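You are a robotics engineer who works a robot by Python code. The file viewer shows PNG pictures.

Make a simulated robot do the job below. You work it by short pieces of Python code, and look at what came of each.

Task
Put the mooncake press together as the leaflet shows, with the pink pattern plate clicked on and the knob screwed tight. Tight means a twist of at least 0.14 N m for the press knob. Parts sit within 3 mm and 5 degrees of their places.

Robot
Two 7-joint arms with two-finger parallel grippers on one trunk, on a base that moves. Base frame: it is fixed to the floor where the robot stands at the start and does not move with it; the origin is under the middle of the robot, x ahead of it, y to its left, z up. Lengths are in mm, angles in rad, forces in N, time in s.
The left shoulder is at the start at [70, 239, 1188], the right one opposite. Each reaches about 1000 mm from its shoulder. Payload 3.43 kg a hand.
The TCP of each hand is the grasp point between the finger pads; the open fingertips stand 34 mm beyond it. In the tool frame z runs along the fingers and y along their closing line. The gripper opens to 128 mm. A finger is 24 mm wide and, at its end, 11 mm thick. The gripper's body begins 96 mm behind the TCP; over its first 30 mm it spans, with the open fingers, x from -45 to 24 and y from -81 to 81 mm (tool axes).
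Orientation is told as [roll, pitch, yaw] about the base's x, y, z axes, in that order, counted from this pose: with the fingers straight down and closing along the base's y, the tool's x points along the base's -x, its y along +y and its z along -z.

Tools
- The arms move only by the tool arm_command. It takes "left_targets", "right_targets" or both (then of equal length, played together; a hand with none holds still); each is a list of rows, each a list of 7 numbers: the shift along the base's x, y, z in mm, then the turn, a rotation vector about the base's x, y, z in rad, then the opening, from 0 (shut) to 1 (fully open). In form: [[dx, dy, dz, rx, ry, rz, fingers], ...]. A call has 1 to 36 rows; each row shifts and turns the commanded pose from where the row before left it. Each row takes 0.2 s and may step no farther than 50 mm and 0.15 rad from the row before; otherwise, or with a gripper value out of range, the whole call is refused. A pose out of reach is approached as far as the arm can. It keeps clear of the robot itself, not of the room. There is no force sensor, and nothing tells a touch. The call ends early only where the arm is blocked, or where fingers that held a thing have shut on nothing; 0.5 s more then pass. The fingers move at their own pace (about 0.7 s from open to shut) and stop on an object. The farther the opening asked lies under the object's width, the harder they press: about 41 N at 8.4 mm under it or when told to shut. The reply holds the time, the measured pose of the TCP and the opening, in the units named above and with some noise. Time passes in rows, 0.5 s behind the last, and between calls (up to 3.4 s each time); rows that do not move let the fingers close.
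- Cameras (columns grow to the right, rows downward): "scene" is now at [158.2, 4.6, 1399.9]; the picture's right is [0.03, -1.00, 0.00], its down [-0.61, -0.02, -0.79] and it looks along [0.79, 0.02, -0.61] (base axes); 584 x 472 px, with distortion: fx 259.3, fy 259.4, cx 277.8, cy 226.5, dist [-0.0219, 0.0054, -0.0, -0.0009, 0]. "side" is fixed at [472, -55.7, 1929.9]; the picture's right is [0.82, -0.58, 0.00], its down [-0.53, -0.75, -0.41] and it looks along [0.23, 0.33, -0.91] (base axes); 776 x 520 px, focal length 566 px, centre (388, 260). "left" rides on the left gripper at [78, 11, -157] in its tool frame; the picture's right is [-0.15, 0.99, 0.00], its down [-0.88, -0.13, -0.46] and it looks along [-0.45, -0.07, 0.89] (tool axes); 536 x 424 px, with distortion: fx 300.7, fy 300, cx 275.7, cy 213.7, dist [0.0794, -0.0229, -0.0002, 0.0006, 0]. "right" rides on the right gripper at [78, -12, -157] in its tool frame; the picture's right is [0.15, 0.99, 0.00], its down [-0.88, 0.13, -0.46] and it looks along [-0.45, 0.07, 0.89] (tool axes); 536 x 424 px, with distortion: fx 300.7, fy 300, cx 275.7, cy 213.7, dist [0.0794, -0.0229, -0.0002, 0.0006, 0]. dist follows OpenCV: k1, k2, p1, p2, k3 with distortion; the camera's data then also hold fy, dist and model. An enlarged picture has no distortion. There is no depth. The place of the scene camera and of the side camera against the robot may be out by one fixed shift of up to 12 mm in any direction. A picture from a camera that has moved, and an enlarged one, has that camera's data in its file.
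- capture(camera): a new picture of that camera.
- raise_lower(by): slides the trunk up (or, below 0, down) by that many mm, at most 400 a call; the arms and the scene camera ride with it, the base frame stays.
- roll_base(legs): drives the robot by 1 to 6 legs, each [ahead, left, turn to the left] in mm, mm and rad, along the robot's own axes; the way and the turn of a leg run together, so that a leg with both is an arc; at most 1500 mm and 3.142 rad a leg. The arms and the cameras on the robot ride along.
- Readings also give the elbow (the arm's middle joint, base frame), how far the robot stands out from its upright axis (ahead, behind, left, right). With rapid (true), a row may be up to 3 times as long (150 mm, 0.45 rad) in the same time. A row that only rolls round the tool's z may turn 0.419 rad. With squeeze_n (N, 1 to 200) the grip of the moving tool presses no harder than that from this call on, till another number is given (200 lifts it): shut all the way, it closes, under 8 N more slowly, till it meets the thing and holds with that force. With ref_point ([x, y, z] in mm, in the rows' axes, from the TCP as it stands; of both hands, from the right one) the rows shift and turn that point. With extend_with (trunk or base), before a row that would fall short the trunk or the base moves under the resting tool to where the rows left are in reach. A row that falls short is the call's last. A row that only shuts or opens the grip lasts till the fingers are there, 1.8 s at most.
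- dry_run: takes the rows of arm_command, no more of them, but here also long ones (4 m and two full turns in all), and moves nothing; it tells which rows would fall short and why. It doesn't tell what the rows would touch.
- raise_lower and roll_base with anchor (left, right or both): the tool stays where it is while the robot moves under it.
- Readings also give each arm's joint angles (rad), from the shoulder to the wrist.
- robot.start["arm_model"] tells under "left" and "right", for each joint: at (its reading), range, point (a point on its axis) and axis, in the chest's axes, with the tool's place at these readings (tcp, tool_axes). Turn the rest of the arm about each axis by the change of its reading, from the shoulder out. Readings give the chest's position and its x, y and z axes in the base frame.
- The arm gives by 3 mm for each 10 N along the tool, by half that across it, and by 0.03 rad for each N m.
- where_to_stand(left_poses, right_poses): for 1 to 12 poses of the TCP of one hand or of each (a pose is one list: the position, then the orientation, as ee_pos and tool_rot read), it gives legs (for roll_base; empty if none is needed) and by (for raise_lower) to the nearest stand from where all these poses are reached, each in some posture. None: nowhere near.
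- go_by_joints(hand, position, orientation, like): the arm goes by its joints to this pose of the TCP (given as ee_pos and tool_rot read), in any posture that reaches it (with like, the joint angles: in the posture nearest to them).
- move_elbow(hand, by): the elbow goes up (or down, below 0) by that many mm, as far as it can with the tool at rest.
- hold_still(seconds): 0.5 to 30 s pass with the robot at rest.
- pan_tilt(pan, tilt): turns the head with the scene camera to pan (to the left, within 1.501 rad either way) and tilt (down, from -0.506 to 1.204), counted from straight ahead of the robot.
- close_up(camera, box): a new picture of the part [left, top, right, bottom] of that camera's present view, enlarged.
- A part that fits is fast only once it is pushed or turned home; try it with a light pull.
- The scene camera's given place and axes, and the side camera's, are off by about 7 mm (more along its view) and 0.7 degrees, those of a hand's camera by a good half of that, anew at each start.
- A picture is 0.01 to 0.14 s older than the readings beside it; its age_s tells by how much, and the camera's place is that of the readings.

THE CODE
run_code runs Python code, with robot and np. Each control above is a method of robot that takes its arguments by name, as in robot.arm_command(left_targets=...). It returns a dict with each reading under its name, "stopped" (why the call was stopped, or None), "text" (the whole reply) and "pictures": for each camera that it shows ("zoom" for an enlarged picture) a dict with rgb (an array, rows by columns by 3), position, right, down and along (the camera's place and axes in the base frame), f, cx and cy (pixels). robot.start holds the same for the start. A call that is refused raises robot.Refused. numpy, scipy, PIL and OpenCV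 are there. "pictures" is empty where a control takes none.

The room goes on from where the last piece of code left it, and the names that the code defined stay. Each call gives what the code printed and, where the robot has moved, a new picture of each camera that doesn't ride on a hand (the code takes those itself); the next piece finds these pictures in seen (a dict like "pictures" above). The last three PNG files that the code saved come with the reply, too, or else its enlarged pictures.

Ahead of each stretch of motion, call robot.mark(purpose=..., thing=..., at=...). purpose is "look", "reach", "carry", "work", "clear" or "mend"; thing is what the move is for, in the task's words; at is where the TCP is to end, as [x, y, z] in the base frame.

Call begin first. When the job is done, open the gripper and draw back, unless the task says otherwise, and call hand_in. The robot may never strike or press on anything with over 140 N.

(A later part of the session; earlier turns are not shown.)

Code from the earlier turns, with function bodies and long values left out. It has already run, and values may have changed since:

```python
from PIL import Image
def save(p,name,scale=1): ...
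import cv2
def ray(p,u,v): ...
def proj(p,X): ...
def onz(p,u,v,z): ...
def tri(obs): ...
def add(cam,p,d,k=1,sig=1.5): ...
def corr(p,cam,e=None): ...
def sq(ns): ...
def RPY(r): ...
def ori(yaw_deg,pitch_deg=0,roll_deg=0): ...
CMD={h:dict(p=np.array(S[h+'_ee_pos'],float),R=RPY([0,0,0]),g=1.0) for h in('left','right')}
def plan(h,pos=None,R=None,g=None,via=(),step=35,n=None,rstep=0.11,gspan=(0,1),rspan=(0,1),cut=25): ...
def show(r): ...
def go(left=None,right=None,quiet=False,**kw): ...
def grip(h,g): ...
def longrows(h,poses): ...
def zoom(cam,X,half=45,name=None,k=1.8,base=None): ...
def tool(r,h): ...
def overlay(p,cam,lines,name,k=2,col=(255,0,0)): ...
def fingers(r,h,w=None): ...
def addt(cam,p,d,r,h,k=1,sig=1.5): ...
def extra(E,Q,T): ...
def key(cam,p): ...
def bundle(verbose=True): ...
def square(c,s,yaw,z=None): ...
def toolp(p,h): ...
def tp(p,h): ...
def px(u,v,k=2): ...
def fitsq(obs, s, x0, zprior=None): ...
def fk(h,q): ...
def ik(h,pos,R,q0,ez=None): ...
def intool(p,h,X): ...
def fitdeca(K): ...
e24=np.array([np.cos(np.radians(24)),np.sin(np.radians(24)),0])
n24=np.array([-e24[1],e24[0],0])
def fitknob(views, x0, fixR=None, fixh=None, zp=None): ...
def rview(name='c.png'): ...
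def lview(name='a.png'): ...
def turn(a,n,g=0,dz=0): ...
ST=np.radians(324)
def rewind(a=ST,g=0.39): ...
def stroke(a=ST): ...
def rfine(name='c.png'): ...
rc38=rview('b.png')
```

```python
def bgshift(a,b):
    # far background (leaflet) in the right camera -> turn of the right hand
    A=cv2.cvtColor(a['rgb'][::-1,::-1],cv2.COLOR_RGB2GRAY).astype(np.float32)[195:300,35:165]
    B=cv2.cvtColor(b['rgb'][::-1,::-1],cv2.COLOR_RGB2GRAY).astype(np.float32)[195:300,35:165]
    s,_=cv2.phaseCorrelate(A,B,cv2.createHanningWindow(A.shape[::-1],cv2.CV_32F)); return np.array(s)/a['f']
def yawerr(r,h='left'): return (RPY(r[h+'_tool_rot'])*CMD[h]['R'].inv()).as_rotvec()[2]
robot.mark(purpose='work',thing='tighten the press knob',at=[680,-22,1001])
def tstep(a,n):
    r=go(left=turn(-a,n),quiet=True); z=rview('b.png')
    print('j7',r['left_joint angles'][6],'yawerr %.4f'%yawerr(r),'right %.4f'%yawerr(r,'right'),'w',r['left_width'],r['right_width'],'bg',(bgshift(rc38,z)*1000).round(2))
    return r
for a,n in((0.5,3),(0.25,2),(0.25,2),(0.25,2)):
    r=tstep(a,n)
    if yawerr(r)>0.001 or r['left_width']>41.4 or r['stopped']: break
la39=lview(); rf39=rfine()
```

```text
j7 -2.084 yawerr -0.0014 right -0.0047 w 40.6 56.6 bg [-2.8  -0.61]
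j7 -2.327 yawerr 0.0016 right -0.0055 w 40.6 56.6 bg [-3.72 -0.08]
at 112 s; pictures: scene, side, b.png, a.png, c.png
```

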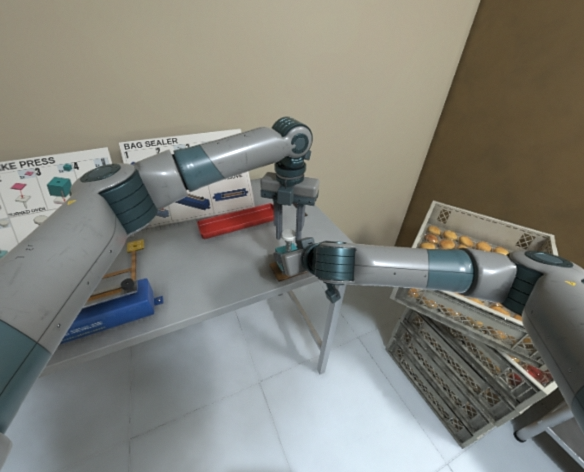

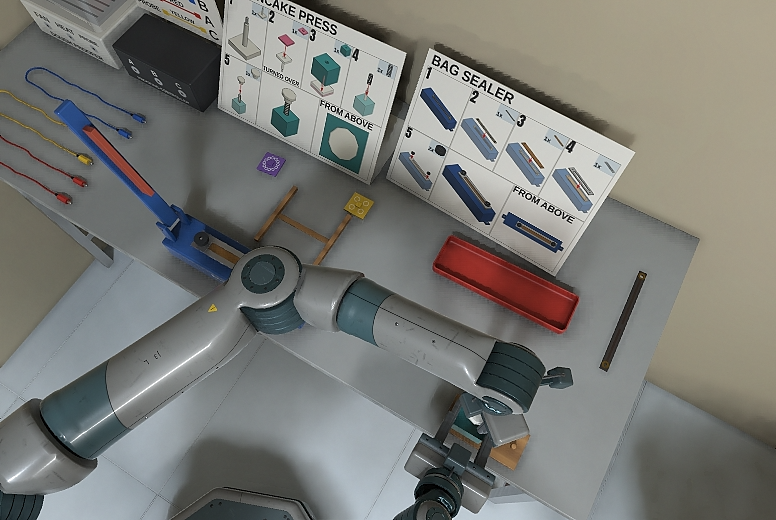

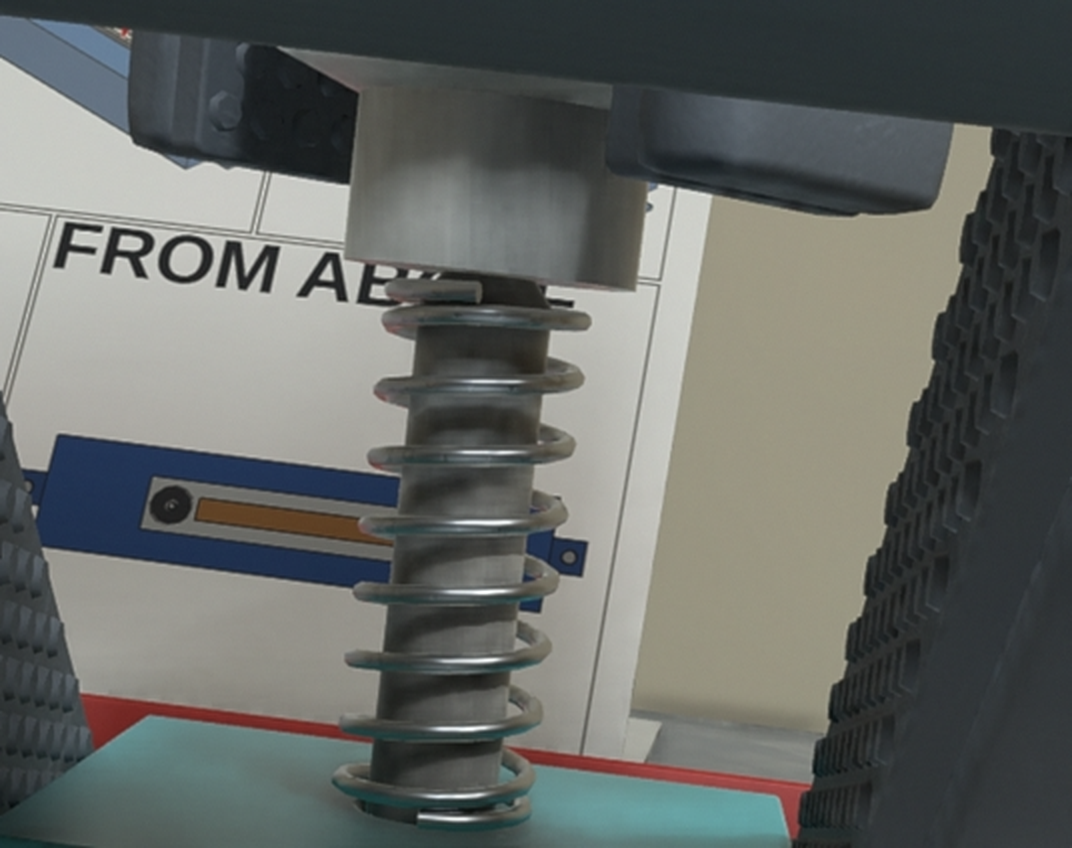

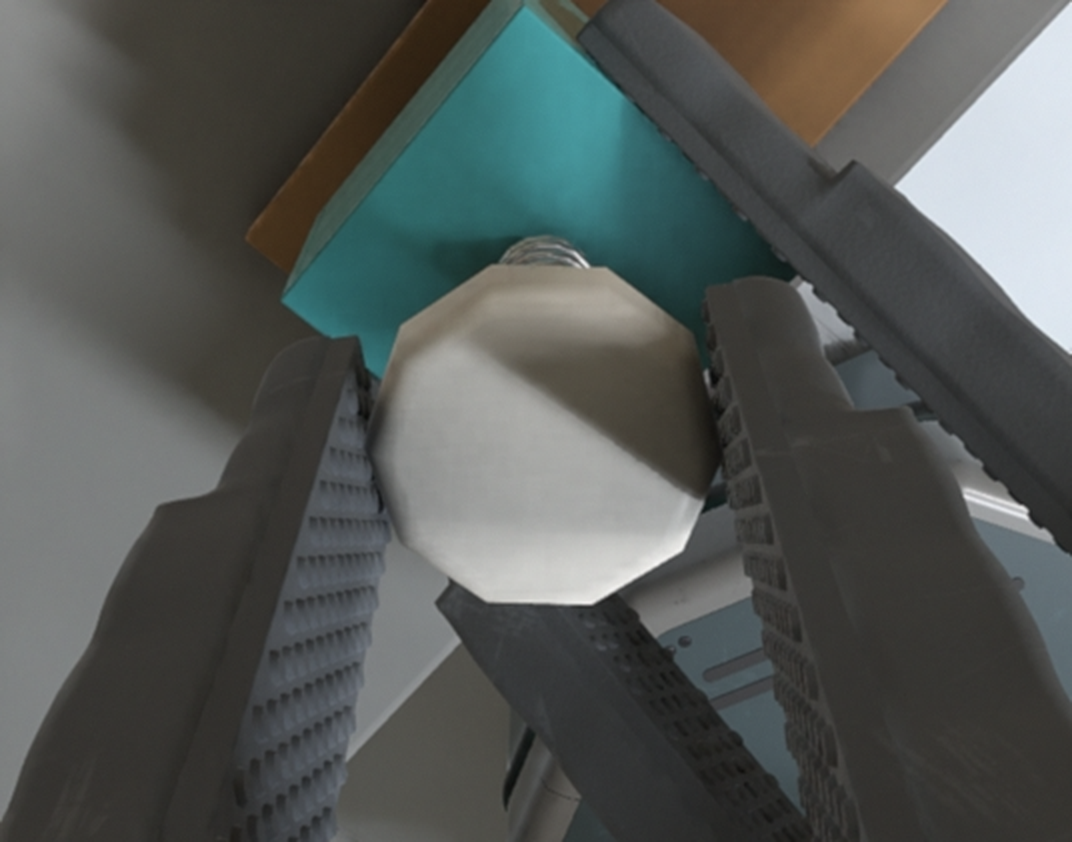

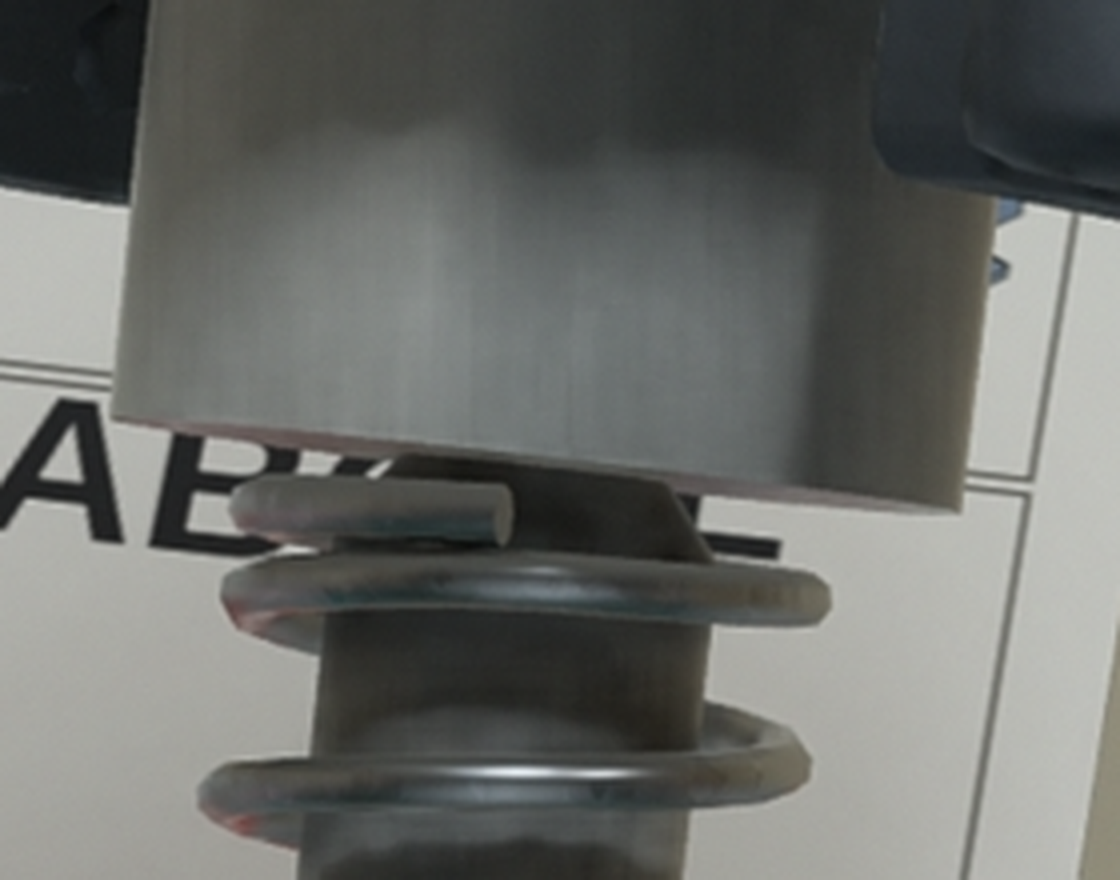

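```python
r=tstep(0.14,2)
la40=lview(); show(r)
```

```text
j7 -2.473 yawerr -0.0014 right -0.0059 w 40.8 56.6 bg [-4.65 -0.83]
t 112.8 stopped None
  left [ 679.7  -22.6 1002.3] rot [  0.34  -0.11 154.24] w 40.8 | err [-0.5 -1.6  2.1] [-0.004  0.004 -0.001] q [1.573, 0.136, -1.429, 1.257, 1.529, -1.7, -2.473]
  right [664.6 -28.3 924.4] rot [  0.   -52.94  23.66] w 56.6 | err [-1.6 -1.8  0.9] [-0.     0.001 -0.006] q [1.255, 0.553, -1.531, 2.059, -2.73, 1.201, -1.89]
at 113 s; pictures: scene, side, b.png, a.png
```

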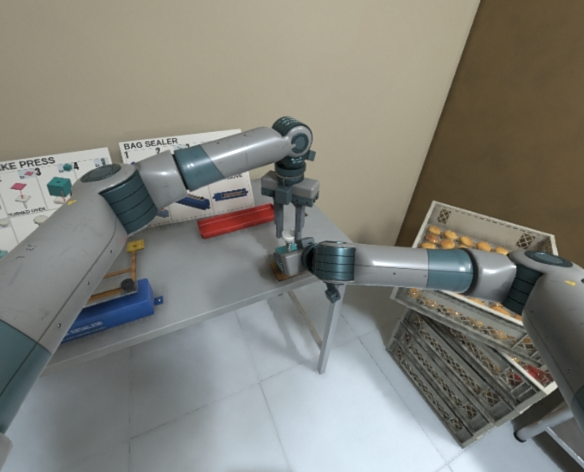

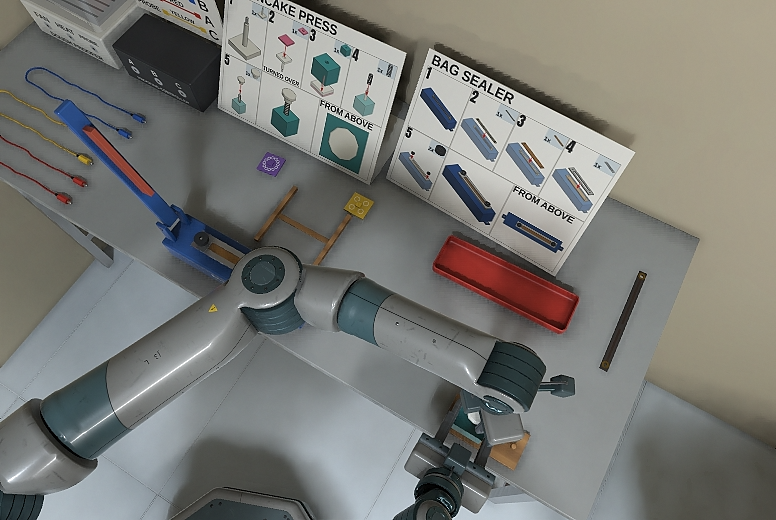

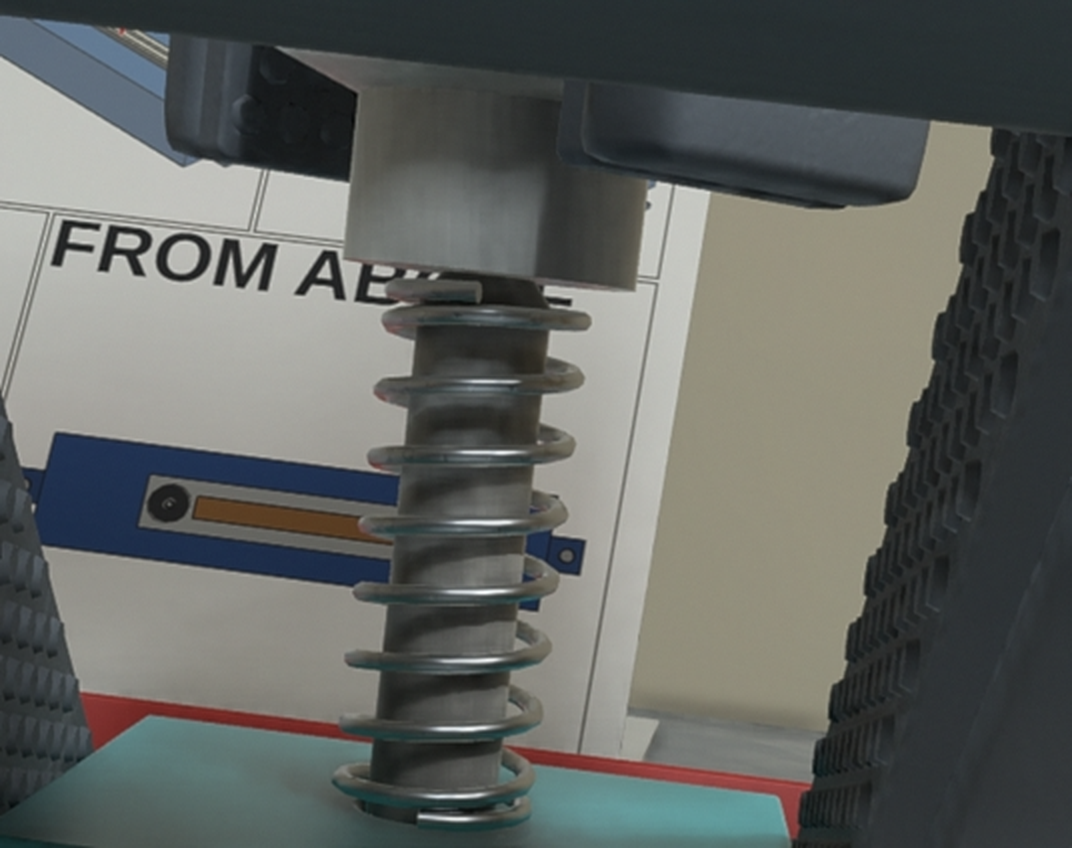

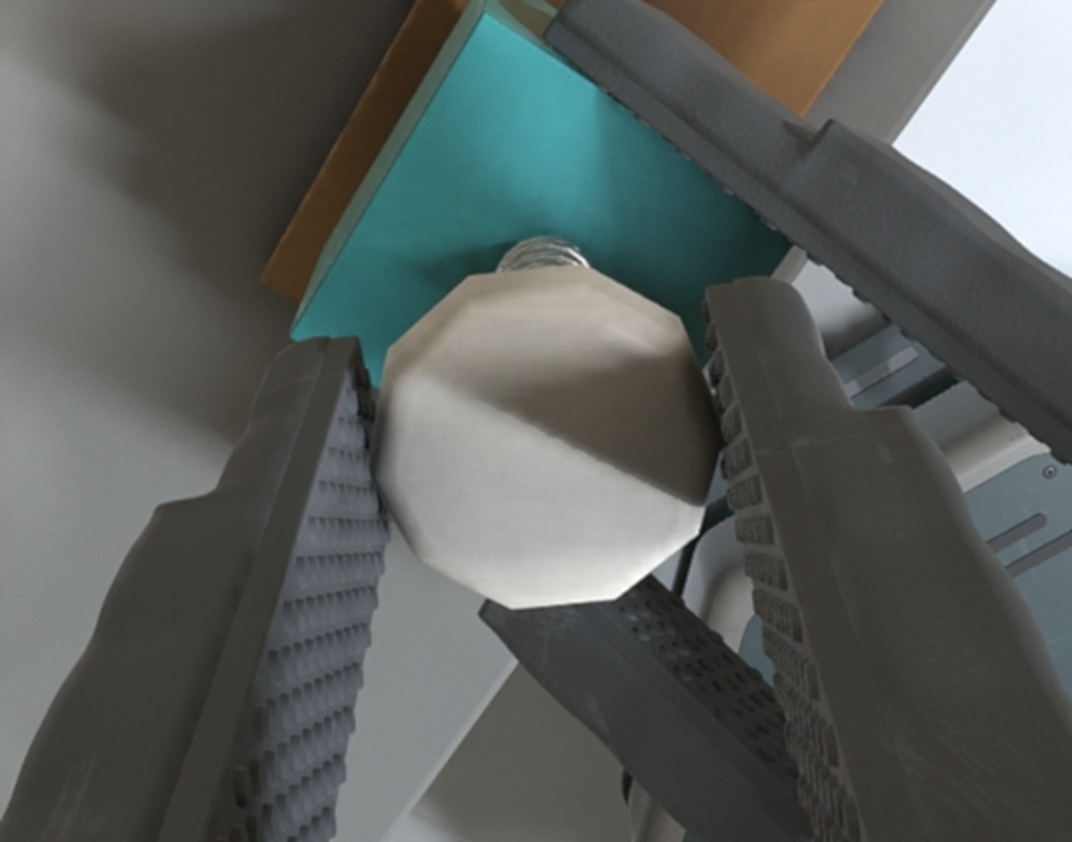

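```python
r=go(left=[[0]*7,[0]*7]+turn(-0.2,3),squeeze_n=16); z=rview('b.png')
print('yawerr %.4f'%yawerr(r),'right %.4f'%yawerr(r,'right'),'bg',(bgshift(rc38,z)*1000).round(2))
la41=lview()
```

```text
t 114.3 stopped None
  left [ 679.5  -22.8 1002.3] rot [  0.17   0.06 143.18] w 40.8 | err [-0.7 -1.8  2.1] [-0.003  0.001  0.006] q [1.571, 0.134, -1.428, 1.257, 1.525, -1.703, -2.665]
  right [664.6 -28.5 924.3] rot [  0.11 -52.77  23.38] w 56.6 | err [-1.6 -2.   0.8] [-0.001  0.004 -0.009] q [1.253, 0.552, -1.531, 2.059, -2.73, 1.203, -1.887]
yawerr 0.0056 right -0.0093 bg [-7.76 -1.45]
at 114 s; pictures: scene, side, b.png, a.png
```

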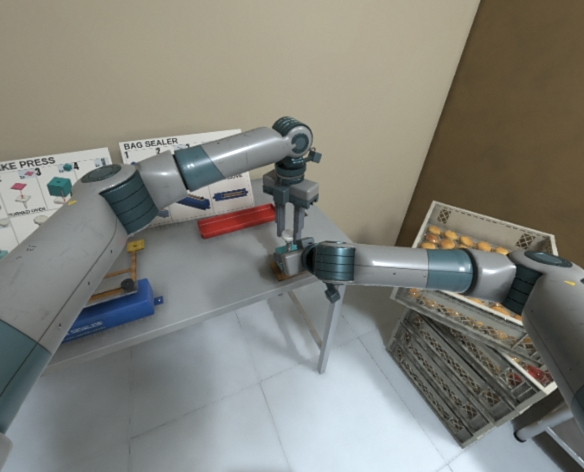

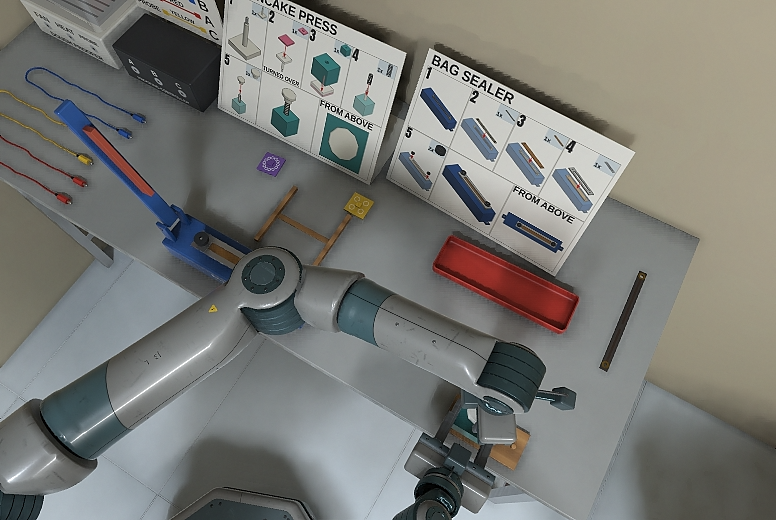

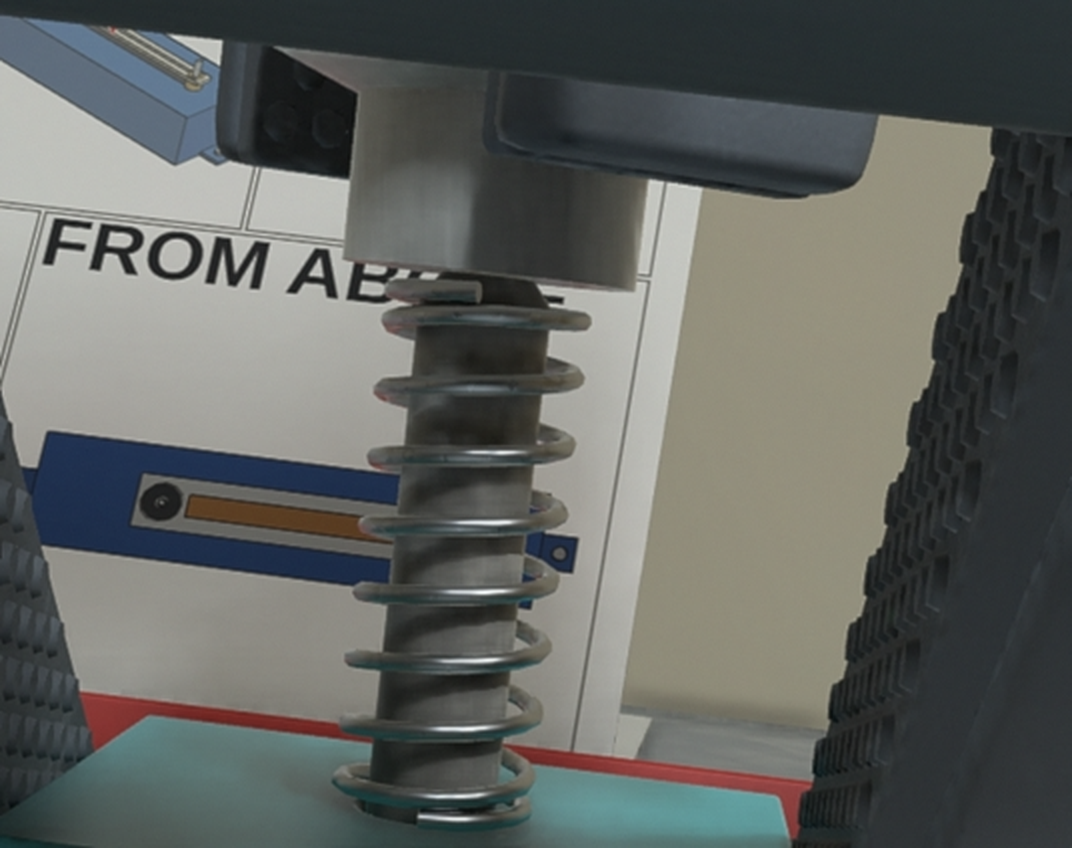

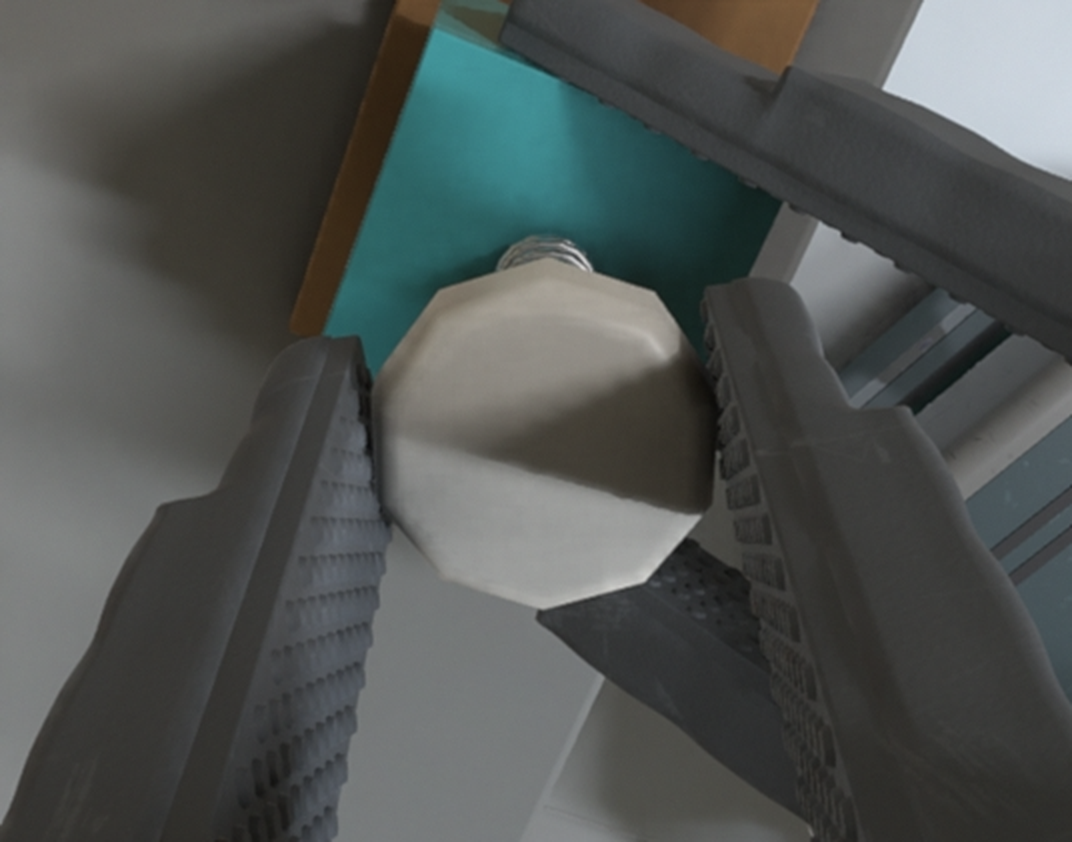

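```python
robot.mark(purpose='clear',thing='mooncake press',at=[660,110,1110])
r=go(left=grip('left',0.45),quiet=True)
z=rview(None); print('after release: left %.4f right %.4f'%(yawerr(r),yawerr(r,'right')),(bgshift(rc38,z)*1000).round(2))
r=go(right=grip('right',0.62),quiet=True)
cl=CMD['left']['p']; cr=CMD['right']['p']
Lr=plan('left',(660,110,1110),g=0.6,via=[(cl[0],cl[1],1095)],n=9,cut=40,gspan=(0.4,0.6))
Rr=plan('right',cr-100*e24-25*n24+[0,0,45],via=[cr-75*e24+[0,0,15]],n=9)
t=robot.dry_run(left_targets=Lr,right_targets=Rr)['text']; print(t)
if 'every row' in t: r=go(left=Lr,right=Rr)
z=zoom('right',(679,-22,925),110); Image.fromarray(z['rgb'][::-1,::-1]).resize((1072,848),Image.LANCZOS).save('a.png')
zoom('side',(679,-22,950),70,'b.png',1.5); zoom('scene',(679,-22,935),48,'c.png',1.6)
```

```text
after release: left -0.0114 right 0.0011 [1.37 0.08]
every row is in reach
t 118.1 stopped None
  left [ 659.9  107.6 1111.6] rot [  0.17   0.   142.21] w 76.9 | err [-0.1 -2.4  1.6] [-0.002  0.002 -0.011] q [1.766, 0.412, -1.456, 1.45, 1.728, -1.778, -2.735]
  right [584.6 -93.2 970. ] rot [  0.17 -52.94  23.95] w 79.4 | err [-0.4 -3.2  1.5] [0.001 0.002 0.002] q [1.283, 0.749, -1.503, 2.386, -2.691, 1.318, -1.85]
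at 118 s; pictures: scene, side, a.png, b.png, c.png
```

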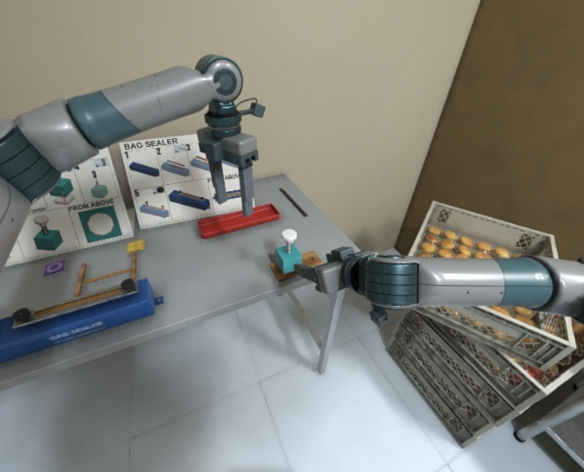

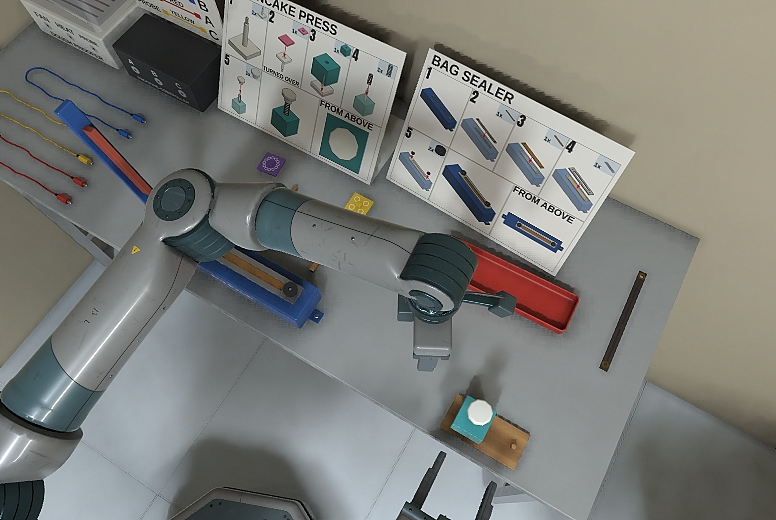

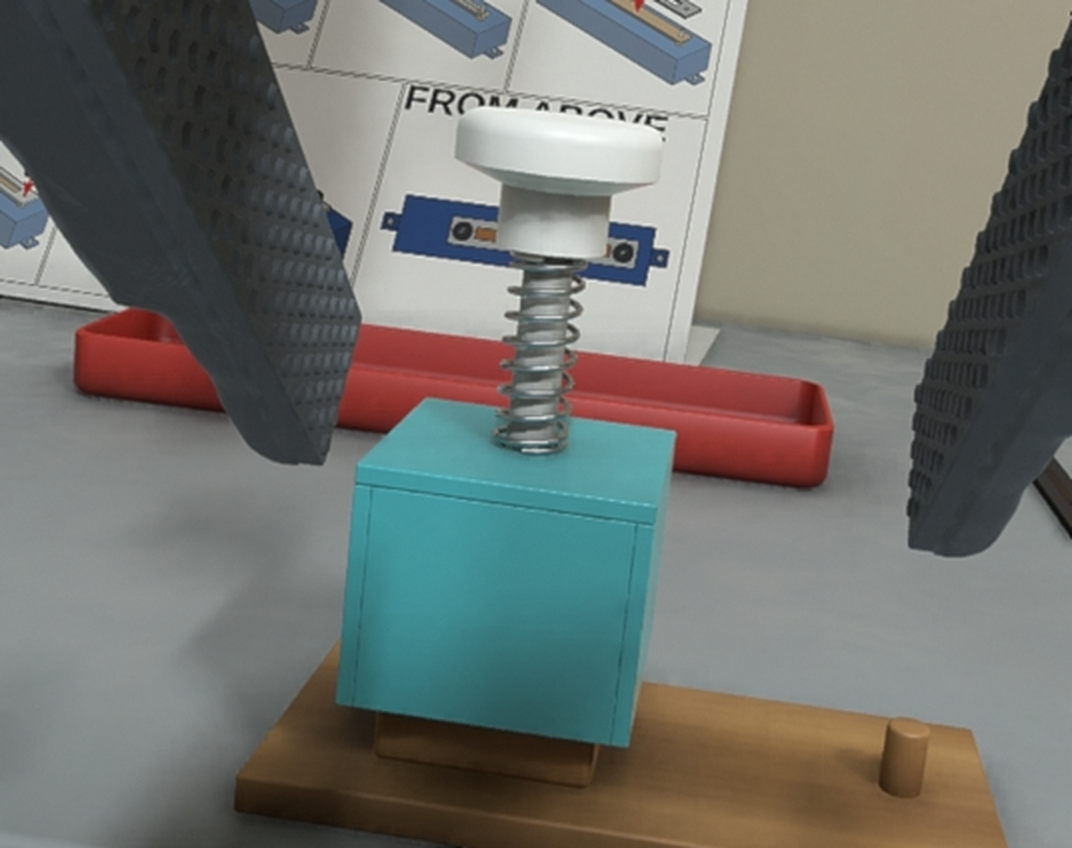

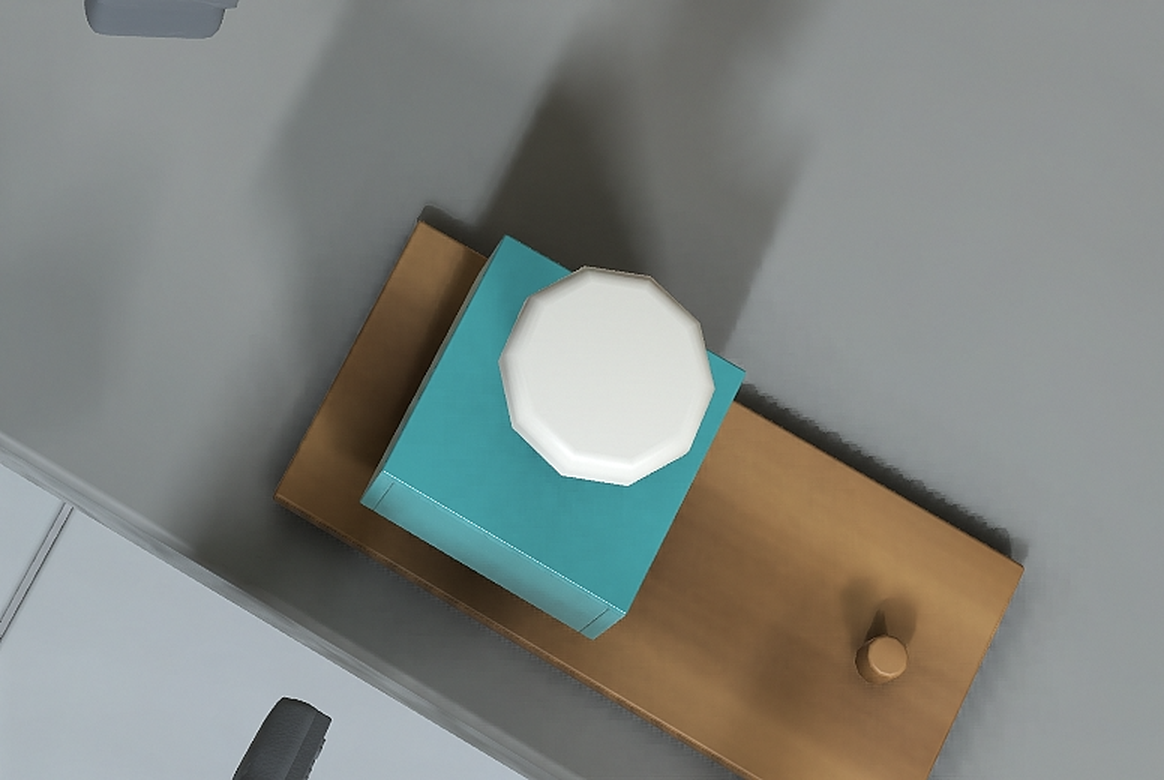

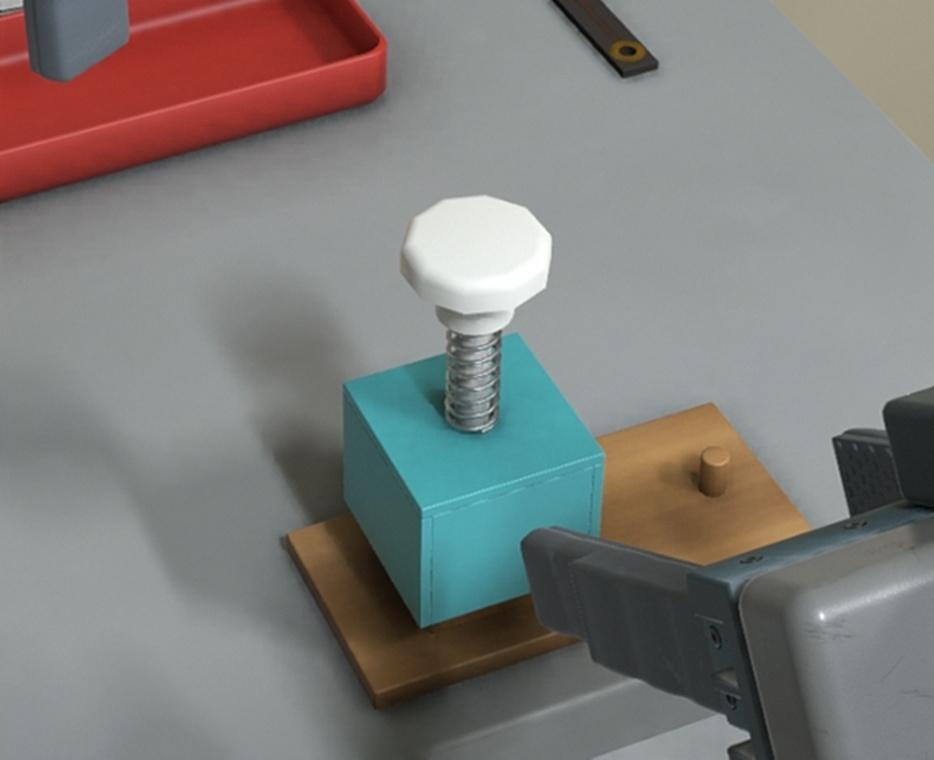

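Request:
hand_in()

```text
Handed in.
```

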